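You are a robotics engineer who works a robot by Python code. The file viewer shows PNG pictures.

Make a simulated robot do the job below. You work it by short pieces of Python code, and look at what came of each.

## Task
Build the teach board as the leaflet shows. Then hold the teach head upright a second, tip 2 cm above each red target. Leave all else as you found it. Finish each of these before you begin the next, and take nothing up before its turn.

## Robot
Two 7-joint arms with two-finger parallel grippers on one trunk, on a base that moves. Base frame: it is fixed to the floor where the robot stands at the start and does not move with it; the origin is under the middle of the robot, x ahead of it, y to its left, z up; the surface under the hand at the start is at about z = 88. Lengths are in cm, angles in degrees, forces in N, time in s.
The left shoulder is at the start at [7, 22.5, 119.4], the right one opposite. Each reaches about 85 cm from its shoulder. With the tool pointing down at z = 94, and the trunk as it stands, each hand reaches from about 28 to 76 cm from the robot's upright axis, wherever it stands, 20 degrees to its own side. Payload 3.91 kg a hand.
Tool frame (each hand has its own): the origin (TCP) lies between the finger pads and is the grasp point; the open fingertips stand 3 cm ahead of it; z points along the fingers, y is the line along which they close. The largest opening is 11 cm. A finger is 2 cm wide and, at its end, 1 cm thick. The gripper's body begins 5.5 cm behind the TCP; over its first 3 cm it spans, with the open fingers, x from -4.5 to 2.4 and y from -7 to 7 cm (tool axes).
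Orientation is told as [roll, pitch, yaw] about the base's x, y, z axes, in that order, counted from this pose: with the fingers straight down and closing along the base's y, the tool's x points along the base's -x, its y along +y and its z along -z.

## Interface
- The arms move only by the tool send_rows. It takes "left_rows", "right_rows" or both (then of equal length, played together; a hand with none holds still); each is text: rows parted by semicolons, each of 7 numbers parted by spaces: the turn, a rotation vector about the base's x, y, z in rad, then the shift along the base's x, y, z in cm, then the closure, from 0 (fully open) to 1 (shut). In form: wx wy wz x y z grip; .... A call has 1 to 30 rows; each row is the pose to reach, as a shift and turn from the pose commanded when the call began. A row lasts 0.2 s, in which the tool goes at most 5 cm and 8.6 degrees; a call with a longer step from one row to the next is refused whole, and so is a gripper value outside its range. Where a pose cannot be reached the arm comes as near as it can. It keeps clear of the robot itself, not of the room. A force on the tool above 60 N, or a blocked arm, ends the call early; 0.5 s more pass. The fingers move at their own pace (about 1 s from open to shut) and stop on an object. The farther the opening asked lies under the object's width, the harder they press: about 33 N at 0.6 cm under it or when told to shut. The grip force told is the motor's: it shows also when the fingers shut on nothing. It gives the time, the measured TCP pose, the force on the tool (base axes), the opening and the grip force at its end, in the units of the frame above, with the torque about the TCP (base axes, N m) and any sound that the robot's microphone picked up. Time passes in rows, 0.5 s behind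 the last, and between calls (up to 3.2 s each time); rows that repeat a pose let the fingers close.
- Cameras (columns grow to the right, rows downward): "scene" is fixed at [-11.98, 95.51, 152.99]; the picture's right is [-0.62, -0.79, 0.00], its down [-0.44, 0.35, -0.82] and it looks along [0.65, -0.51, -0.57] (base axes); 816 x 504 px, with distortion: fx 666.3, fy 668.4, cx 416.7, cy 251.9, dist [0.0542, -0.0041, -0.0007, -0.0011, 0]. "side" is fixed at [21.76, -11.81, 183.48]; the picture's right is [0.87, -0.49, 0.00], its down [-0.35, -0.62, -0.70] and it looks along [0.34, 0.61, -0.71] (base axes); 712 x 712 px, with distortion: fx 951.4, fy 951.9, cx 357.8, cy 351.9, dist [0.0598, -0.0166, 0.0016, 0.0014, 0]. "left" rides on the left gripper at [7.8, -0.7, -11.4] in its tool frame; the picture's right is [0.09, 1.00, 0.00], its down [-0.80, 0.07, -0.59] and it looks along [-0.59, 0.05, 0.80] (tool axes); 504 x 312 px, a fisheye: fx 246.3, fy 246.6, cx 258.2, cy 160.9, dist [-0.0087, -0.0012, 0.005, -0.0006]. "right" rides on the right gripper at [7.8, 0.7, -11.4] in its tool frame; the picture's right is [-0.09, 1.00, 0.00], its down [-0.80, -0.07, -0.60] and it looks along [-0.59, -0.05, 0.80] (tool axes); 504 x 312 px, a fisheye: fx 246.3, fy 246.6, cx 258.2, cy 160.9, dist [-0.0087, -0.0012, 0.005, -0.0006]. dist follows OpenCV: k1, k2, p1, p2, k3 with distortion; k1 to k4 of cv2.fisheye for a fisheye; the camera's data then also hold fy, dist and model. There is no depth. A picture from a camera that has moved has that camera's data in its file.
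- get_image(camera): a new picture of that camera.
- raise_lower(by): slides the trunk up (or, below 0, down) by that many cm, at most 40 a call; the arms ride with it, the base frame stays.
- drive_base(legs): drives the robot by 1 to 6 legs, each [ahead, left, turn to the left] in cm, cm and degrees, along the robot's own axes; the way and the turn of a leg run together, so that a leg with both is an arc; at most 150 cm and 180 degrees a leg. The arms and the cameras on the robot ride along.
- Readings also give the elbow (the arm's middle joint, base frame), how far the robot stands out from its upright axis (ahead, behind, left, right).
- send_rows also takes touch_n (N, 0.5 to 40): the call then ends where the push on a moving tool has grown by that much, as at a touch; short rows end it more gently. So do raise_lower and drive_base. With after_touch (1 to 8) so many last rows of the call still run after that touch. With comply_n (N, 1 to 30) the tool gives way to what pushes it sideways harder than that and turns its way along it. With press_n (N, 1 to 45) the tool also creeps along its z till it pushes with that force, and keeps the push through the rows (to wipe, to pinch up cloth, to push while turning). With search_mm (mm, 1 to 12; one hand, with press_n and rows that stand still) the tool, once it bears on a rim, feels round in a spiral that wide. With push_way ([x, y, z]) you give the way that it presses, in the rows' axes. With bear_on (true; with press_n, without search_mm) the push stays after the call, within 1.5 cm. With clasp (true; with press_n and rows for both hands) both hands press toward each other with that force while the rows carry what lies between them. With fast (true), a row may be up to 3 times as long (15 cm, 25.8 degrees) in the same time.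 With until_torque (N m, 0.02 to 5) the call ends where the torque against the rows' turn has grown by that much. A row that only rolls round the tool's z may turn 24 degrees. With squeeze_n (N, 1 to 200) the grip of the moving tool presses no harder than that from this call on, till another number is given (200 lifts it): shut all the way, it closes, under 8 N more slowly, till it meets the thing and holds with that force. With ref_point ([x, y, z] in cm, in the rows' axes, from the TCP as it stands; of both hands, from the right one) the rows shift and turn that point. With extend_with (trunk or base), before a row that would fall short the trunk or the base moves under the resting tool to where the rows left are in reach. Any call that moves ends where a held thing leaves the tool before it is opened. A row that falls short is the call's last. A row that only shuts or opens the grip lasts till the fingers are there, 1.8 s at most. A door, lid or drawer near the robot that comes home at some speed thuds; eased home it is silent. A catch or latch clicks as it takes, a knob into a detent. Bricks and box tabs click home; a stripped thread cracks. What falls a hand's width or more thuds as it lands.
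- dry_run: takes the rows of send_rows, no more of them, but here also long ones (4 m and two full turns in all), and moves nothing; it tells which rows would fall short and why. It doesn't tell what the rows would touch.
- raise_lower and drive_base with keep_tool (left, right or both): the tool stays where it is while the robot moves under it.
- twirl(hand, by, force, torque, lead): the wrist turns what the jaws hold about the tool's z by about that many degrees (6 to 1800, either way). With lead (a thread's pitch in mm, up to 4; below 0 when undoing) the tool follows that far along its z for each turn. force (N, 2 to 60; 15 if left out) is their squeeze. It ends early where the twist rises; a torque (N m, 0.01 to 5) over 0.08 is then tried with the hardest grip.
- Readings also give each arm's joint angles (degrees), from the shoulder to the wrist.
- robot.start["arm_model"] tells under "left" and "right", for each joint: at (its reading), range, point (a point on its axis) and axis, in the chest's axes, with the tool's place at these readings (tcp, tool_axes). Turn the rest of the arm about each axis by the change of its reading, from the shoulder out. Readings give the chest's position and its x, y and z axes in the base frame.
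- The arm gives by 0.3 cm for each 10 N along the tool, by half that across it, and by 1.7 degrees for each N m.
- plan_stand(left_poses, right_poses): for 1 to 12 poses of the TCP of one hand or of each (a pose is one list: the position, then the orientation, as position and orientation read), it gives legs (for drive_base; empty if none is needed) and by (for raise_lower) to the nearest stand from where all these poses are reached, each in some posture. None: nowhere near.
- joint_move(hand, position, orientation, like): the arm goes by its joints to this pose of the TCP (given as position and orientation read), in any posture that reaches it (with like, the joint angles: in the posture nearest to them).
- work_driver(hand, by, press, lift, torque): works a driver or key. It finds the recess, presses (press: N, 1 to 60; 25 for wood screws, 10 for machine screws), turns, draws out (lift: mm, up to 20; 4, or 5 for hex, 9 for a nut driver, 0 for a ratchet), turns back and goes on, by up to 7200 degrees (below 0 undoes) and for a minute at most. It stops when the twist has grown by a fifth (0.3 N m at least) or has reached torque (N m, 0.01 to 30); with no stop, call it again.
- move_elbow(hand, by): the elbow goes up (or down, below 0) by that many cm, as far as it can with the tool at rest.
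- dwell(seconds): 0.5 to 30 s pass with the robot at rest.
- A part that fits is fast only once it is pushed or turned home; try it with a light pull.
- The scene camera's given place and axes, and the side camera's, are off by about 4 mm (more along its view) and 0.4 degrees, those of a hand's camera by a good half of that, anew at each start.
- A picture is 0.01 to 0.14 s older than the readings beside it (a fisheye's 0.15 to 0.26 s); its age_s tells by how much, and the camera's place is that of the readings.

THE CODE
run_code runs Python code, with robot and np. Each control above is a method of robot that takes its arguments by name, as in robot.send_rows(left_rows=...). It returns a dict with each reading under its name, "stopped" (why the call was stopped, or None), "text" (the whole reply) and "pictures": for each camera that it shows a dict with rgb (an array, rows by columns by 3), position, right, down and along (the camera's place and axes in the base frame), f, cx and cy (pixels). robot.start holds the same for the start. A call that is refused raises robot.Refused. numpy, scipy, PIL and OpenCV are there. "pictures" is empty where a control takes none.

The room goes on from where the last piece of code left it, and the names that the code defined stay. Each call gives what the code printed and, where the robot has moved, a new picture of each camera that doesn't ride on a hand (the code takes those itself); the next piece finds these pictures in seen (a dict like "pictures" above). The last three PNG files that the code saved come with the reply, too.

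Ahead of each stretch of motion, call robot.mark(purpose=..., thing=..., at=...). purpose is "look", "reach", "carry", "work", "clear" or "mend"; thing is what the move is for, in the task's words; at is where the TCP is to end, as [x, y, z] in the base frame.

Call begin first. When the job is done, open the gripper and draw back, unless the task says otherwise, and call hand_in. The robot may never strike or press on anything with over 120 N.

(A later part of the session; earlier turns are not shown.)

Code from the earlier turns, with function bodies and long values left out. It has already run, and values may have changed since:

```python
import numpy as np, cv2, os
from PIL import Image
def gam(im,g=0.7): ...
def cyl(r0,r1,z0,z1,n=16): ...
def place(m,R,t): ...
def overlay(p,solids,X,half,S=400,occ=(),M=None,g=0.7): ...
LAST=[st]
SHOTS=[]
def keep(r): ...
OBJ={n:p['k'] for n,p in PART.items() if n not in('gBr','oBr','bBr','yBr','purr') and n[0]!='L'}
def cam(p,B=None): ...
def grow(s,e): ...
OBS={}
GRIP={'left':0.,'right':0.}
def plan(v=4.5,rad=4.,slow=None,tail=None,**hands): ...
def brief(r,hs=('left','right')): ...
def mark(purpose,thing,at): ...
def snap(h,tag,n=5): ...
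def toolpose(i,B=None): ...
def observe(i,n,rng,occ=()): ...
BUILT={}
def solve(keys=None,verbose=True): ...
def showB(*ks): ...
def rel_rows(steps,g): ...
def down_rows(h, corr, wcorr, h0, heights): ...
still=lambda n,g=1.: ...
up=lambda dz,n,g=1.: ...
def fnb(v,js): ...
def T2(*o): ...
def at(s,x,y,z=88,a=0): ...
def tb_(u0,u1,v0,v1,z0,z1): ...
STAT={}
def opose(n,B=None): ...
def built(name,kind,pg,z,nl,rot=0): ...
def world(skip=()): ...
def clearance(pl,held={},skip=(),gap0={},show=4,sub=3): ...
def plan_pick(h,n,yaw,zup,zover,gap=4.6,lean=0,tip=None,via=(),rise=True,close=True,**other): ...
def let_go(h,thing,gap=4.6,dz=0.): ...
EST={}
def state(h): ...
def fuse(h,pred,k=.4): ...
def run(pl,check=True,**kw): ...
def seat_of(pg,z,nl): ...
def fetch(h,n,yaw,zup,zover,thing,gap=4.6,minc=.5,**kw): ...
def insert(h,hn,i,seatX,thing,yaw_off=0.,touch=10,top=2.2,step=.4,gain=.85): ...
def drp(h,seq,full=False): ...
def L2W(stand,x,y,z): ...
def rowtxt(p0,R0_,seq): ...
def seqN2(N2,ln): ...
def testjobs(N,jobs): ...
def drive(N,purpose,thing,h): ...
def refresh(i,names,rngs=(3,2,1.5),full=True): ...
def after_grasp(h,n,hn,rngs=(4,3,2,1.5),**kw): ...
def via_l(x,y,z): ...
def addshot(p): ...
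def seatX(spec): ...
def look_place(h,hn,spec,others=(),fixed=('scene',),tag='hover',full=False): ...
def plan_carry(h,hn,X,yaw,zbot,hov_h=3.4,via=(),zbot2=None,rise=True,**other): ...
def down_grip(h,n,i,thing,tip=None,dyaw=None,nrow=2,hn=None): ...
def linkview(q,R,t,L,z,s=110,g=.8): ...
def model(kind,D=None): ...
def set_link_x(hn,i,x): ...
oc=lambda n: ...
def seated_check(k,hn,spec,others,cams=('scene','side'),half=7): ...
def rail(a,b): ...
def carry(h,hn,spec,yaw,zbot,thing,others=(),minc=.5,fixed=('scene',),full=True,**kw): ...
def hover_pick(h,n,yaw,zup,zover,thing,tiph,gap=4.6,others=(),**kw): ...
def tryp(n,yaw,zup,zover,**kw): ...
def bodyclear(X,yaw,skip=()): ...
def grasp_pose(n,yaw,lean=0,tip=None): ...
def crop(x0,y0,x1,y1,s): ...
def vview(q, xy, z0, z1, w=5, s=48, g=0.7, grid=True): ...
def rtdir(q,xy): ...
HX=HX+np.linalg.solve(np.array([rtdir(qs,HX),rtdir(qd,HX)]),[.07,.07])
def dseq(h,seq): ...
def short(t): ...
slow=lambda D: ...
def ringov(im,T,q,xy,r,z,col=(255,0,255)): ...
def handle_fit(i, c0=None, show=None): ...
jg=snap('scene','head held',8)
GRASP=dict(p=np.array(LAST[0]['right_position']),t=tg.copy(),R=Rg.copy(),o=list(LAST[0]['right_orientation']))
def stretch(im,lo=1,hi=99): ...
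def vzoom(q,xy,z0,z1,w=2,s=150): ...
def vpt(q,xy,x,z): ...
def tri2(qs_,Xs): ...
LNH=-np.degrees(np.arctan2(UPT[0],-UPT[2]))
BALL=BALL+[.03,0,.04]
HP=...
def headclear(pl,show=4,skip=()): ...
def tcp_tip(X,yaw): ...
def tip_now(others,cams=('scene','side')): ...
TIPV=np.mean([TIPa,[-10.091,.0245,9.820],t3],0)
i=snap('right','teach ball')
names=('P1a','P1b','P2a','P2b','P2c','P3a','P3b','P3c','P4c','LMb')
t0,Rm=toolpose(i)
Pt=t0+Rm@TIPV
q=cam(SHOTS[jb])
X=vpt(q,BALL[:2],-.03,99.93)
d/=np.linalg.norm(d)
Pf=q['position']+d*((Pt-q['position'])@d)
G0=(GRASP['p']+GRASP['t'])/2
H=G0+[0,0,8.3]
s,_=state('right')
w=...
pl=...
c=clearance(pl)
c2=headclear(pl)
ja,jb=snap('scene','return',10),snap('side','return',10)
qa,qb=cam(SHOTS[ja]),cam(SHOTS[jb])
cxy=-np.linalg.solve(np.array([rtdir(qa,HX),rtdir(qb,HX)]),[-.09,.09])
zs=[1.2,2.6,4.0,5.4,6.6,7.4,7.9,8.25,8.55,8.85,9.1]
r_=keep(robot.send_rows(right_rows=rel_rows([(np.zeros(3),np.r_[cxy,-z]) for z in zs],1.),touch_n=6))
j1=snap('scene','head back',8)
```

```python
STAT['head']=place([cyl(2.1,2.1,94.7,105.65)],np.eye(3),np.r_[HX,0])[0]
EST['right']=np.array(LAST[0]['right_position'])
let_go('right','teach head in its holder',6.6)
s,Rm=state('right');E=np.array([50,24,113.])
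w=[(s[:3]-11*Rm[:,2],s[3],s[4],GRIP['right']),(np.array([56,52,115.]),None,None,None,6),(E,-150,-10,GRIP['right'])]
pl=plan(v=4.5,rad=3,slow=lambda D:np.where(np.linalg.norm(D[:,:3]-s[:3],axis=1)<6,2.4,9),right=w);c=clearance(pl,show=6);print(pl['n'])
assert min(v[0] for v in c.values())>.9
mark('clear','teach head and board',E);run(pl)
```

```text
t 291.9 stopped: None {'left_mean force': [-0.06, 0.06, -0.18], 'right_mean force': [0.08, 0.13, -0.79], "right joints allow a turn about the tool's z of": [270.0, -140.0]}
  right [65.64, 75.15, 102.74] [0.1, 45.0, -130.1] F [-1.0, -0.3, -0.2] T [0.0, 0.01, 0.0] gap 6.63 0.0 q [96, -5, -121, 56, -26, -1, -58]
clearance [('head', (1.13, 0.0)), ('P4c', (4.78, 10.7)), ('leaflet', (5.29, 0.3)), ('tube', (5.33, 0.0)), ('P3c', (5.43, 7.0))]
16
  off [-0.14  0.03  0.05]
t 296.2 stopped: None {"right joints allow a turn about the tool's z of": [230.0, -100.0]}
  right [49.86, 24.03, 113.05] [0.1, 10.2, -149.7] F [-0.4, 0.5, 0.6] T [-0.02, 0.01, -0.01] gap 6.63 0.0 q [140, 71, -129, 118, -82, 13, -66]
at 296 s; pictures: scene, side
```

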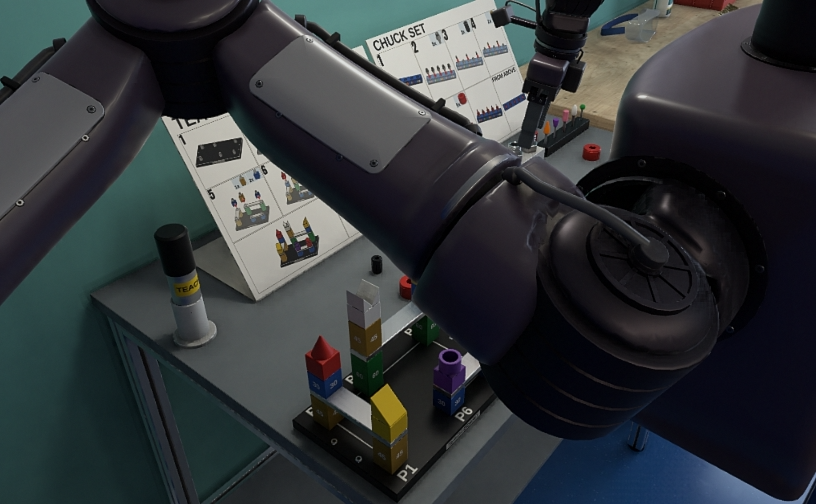

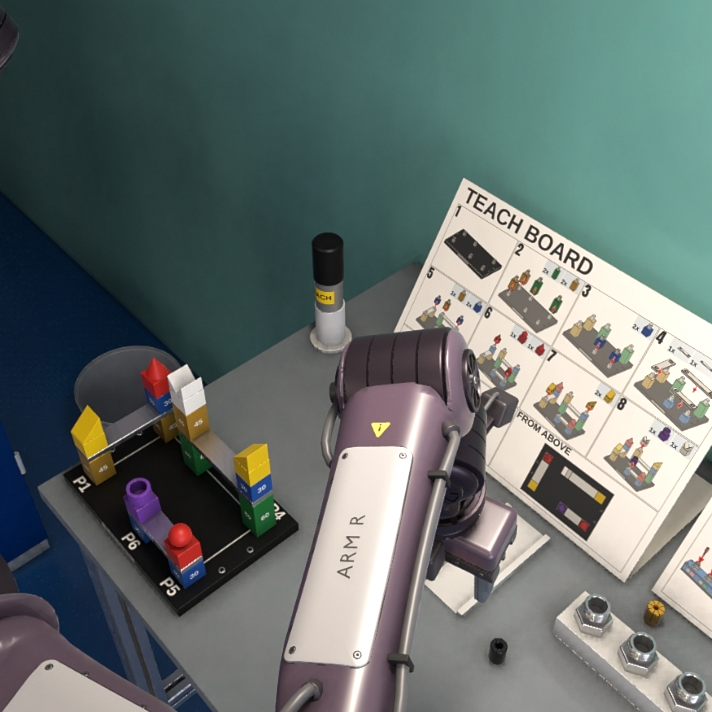

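```python
ja,jb,ih=snap('scene','final',10),snap('side','final',10),snap('right','final',5)
ex=[s for m in BUILT for s in place(model(OBJ[m]),*opose(m))];Xc=opose('board')[1]+opose('board')[0]@[5,-9.5,5]
ims=[]
for j in(ja,jb):
    q=cam(SHOTS[j]);ims.append(overlay(q,ex,Xc,17,900,g=.7))
Image.fromarray(np.hstack(ims)).save('a.png')
st0=robot.start['pictures'];print(list(st0))
def pad(a,h):return np.vstack([a,np.zeros((h-a.shape[0],a.shape[1],3),np.uint8)])
Image.fromarray(np.vstack([np.hstack([pad(st0['scene']['rgb'],712),st0['side']['rgb']]),np.hstack([pad(SHOTS[ja]['rgb'],712),SHOTS[jb]['rgb']])])).save('b.png')
Image.fromarray(gam(SHOTS[ih]['rgb'],.8)).resize((1512,936),Image.LANCZOS).save('c.png')
```

```text
['scene', 'right', 'left', 'side']
at 296 s; pictures: a.png, b.png, c.png
```

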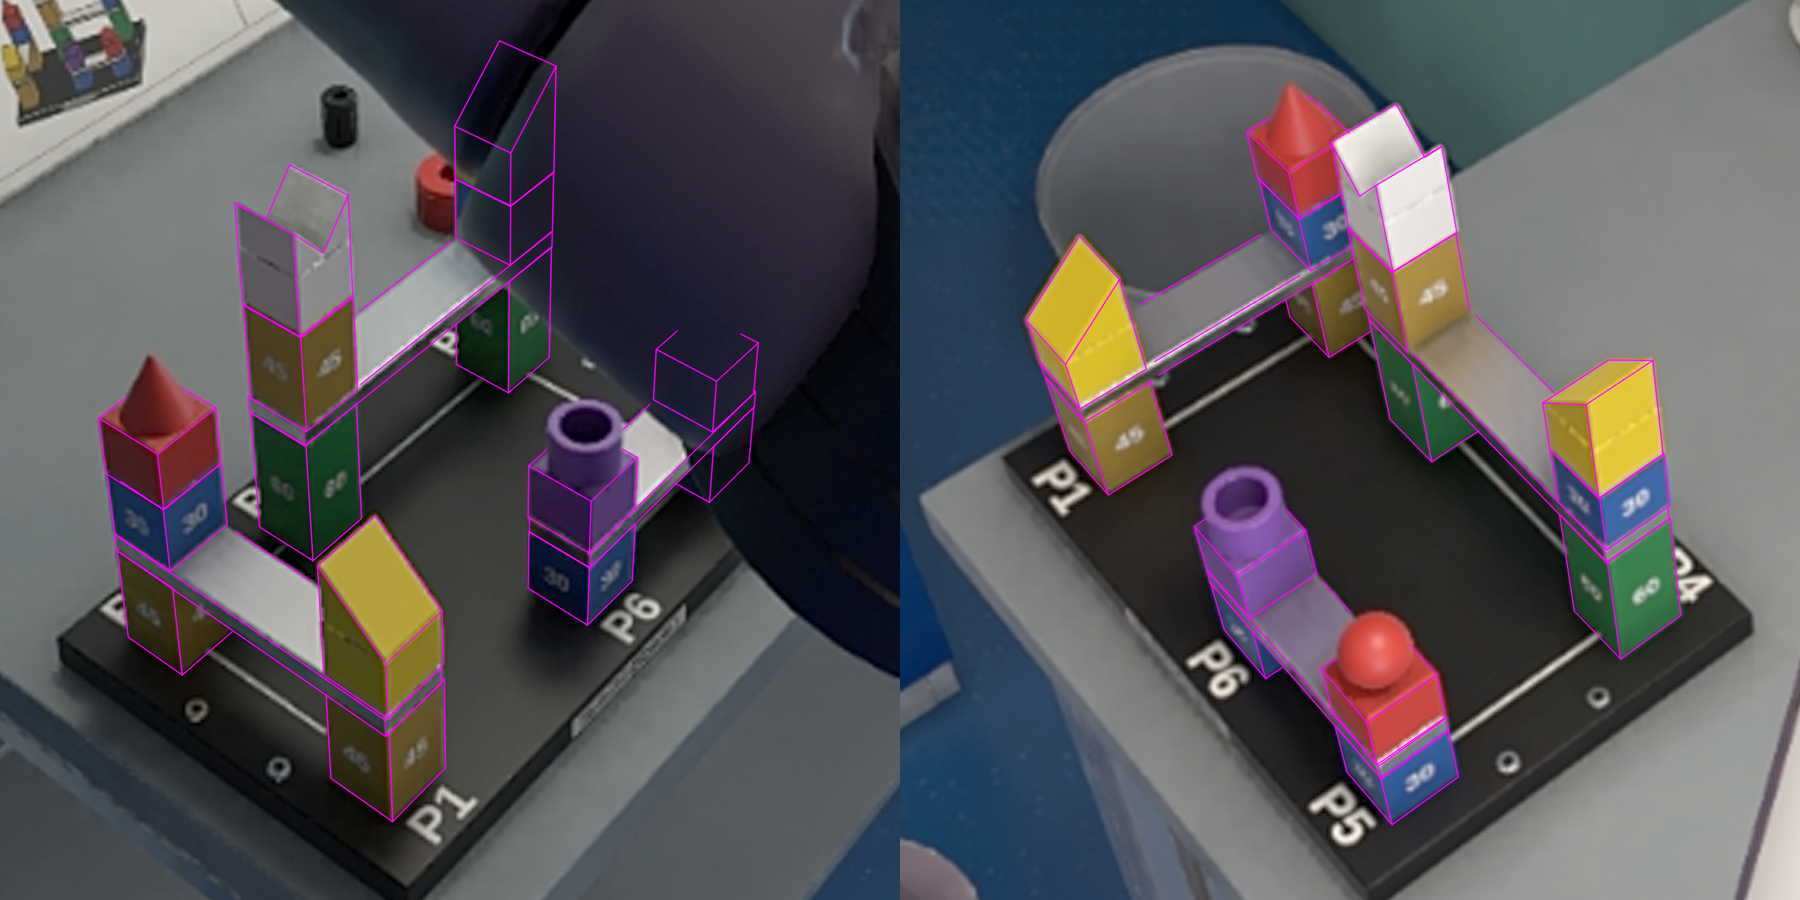

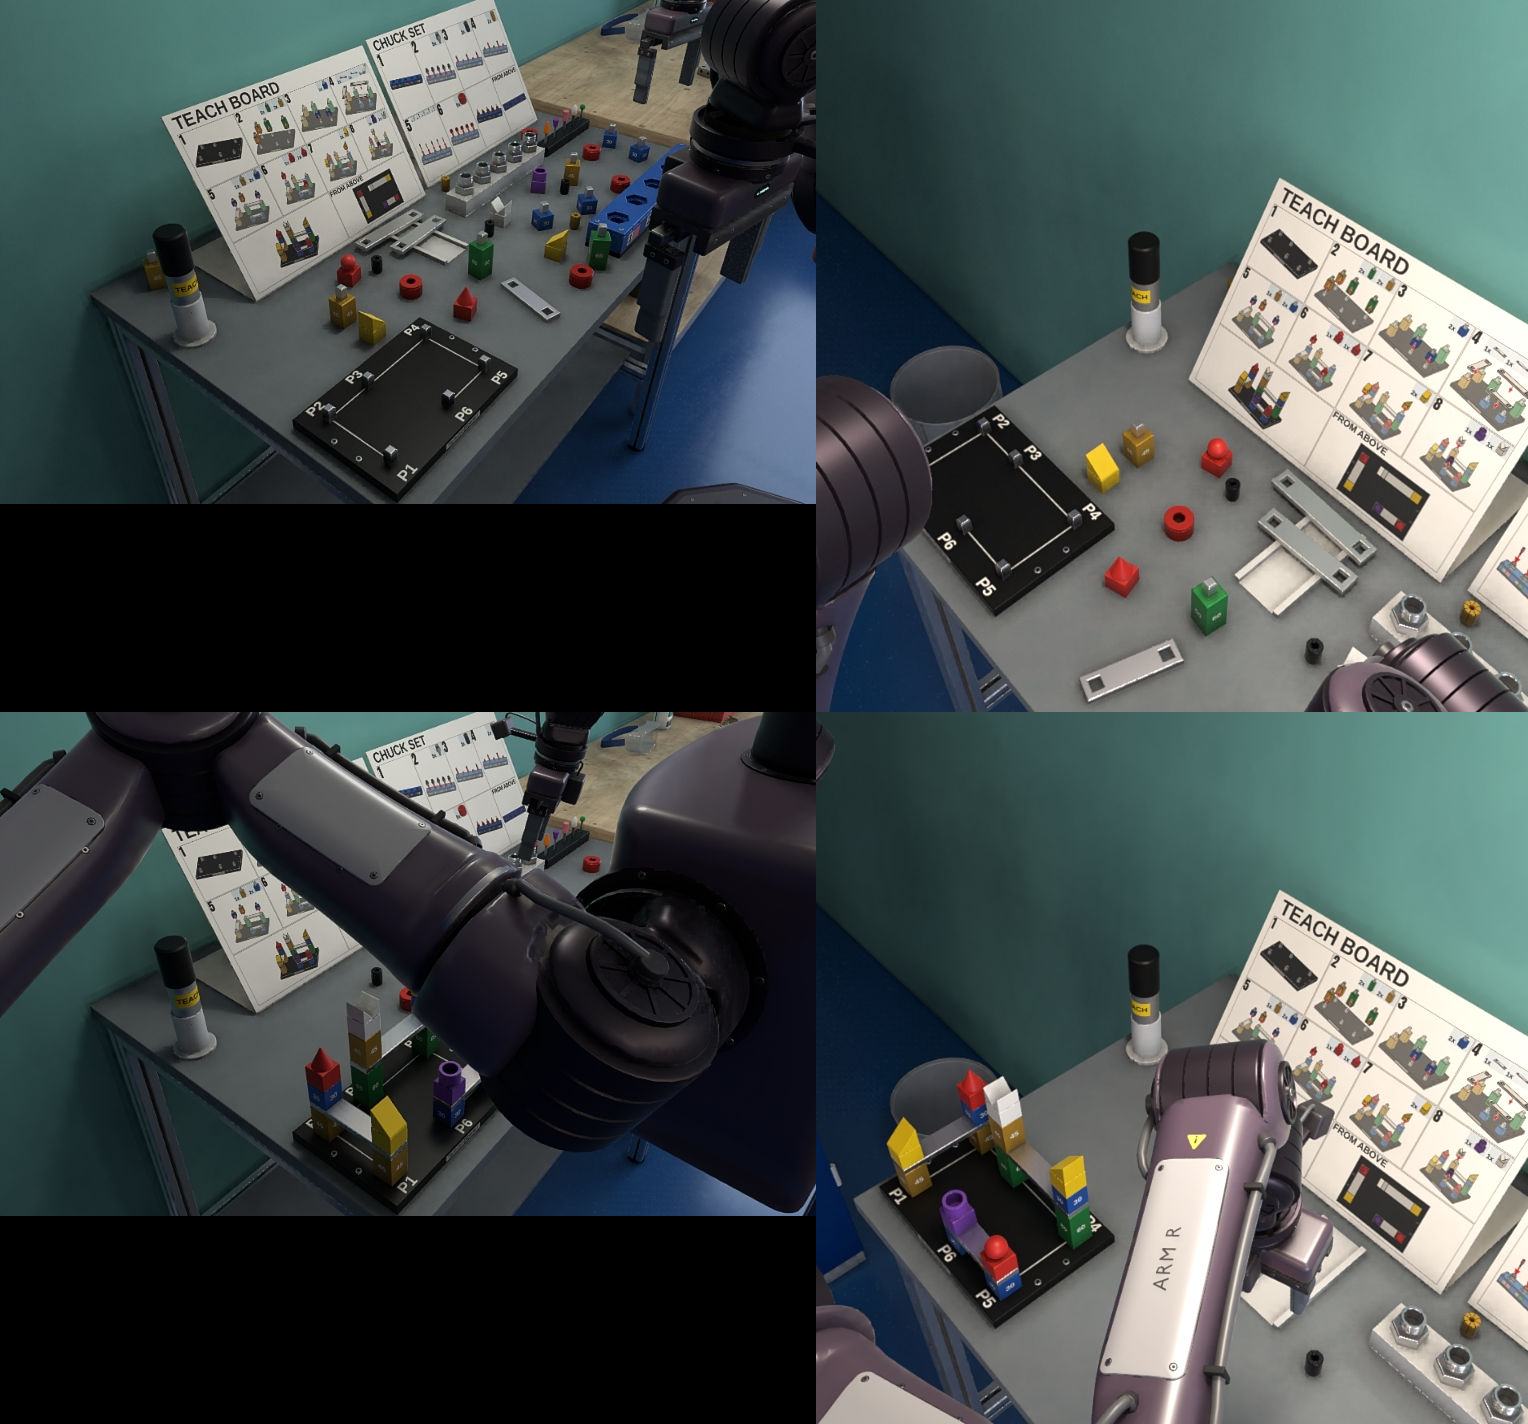

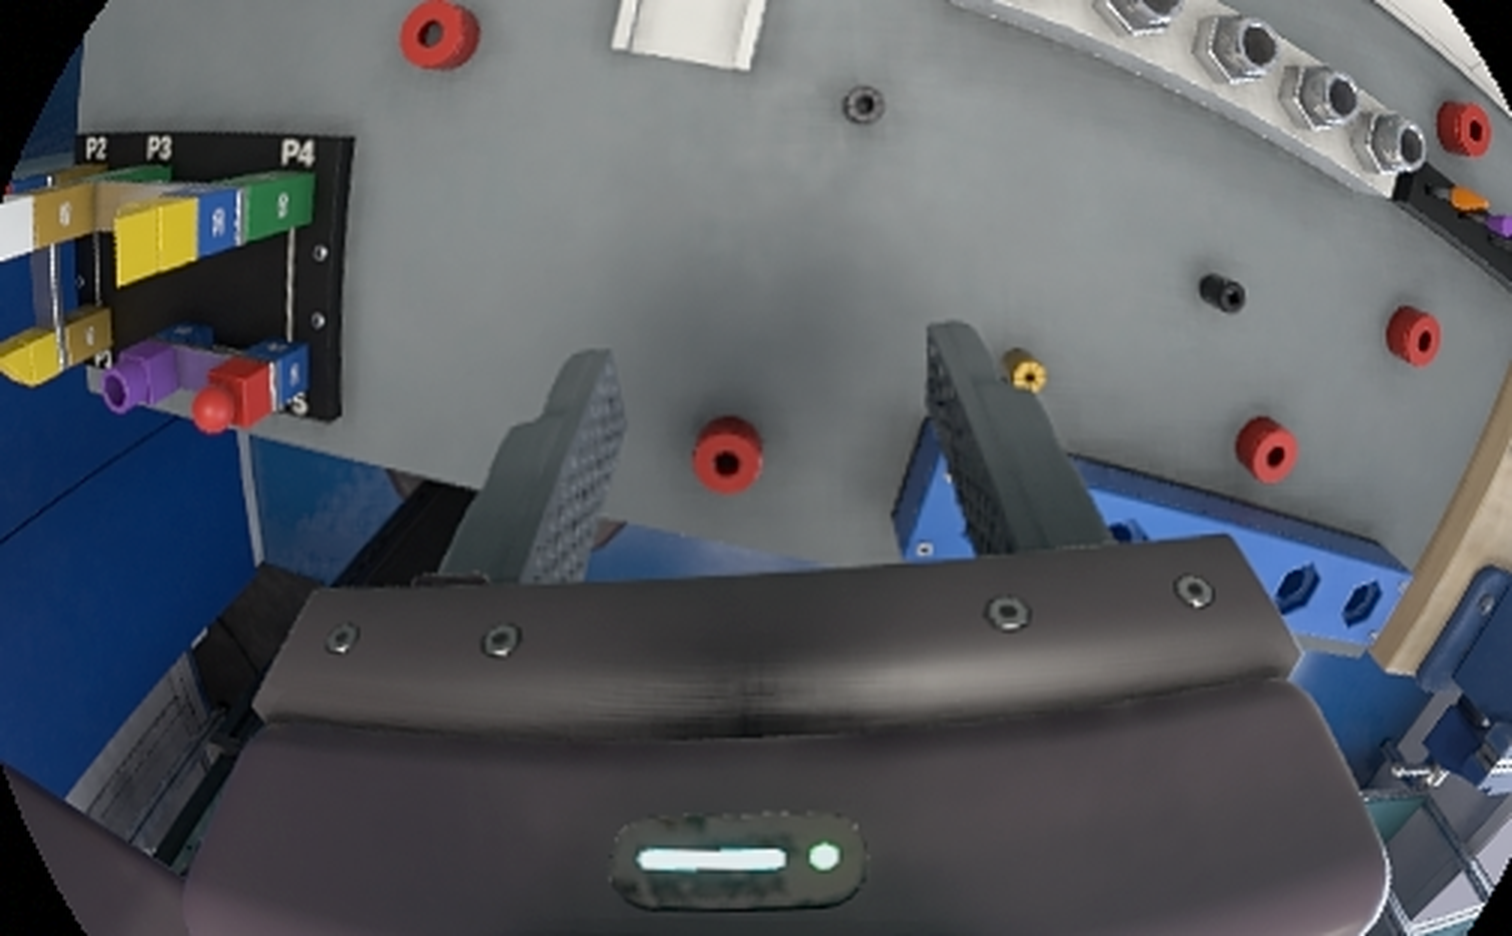

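Request:
hand_in()

```text
Handed in.
```

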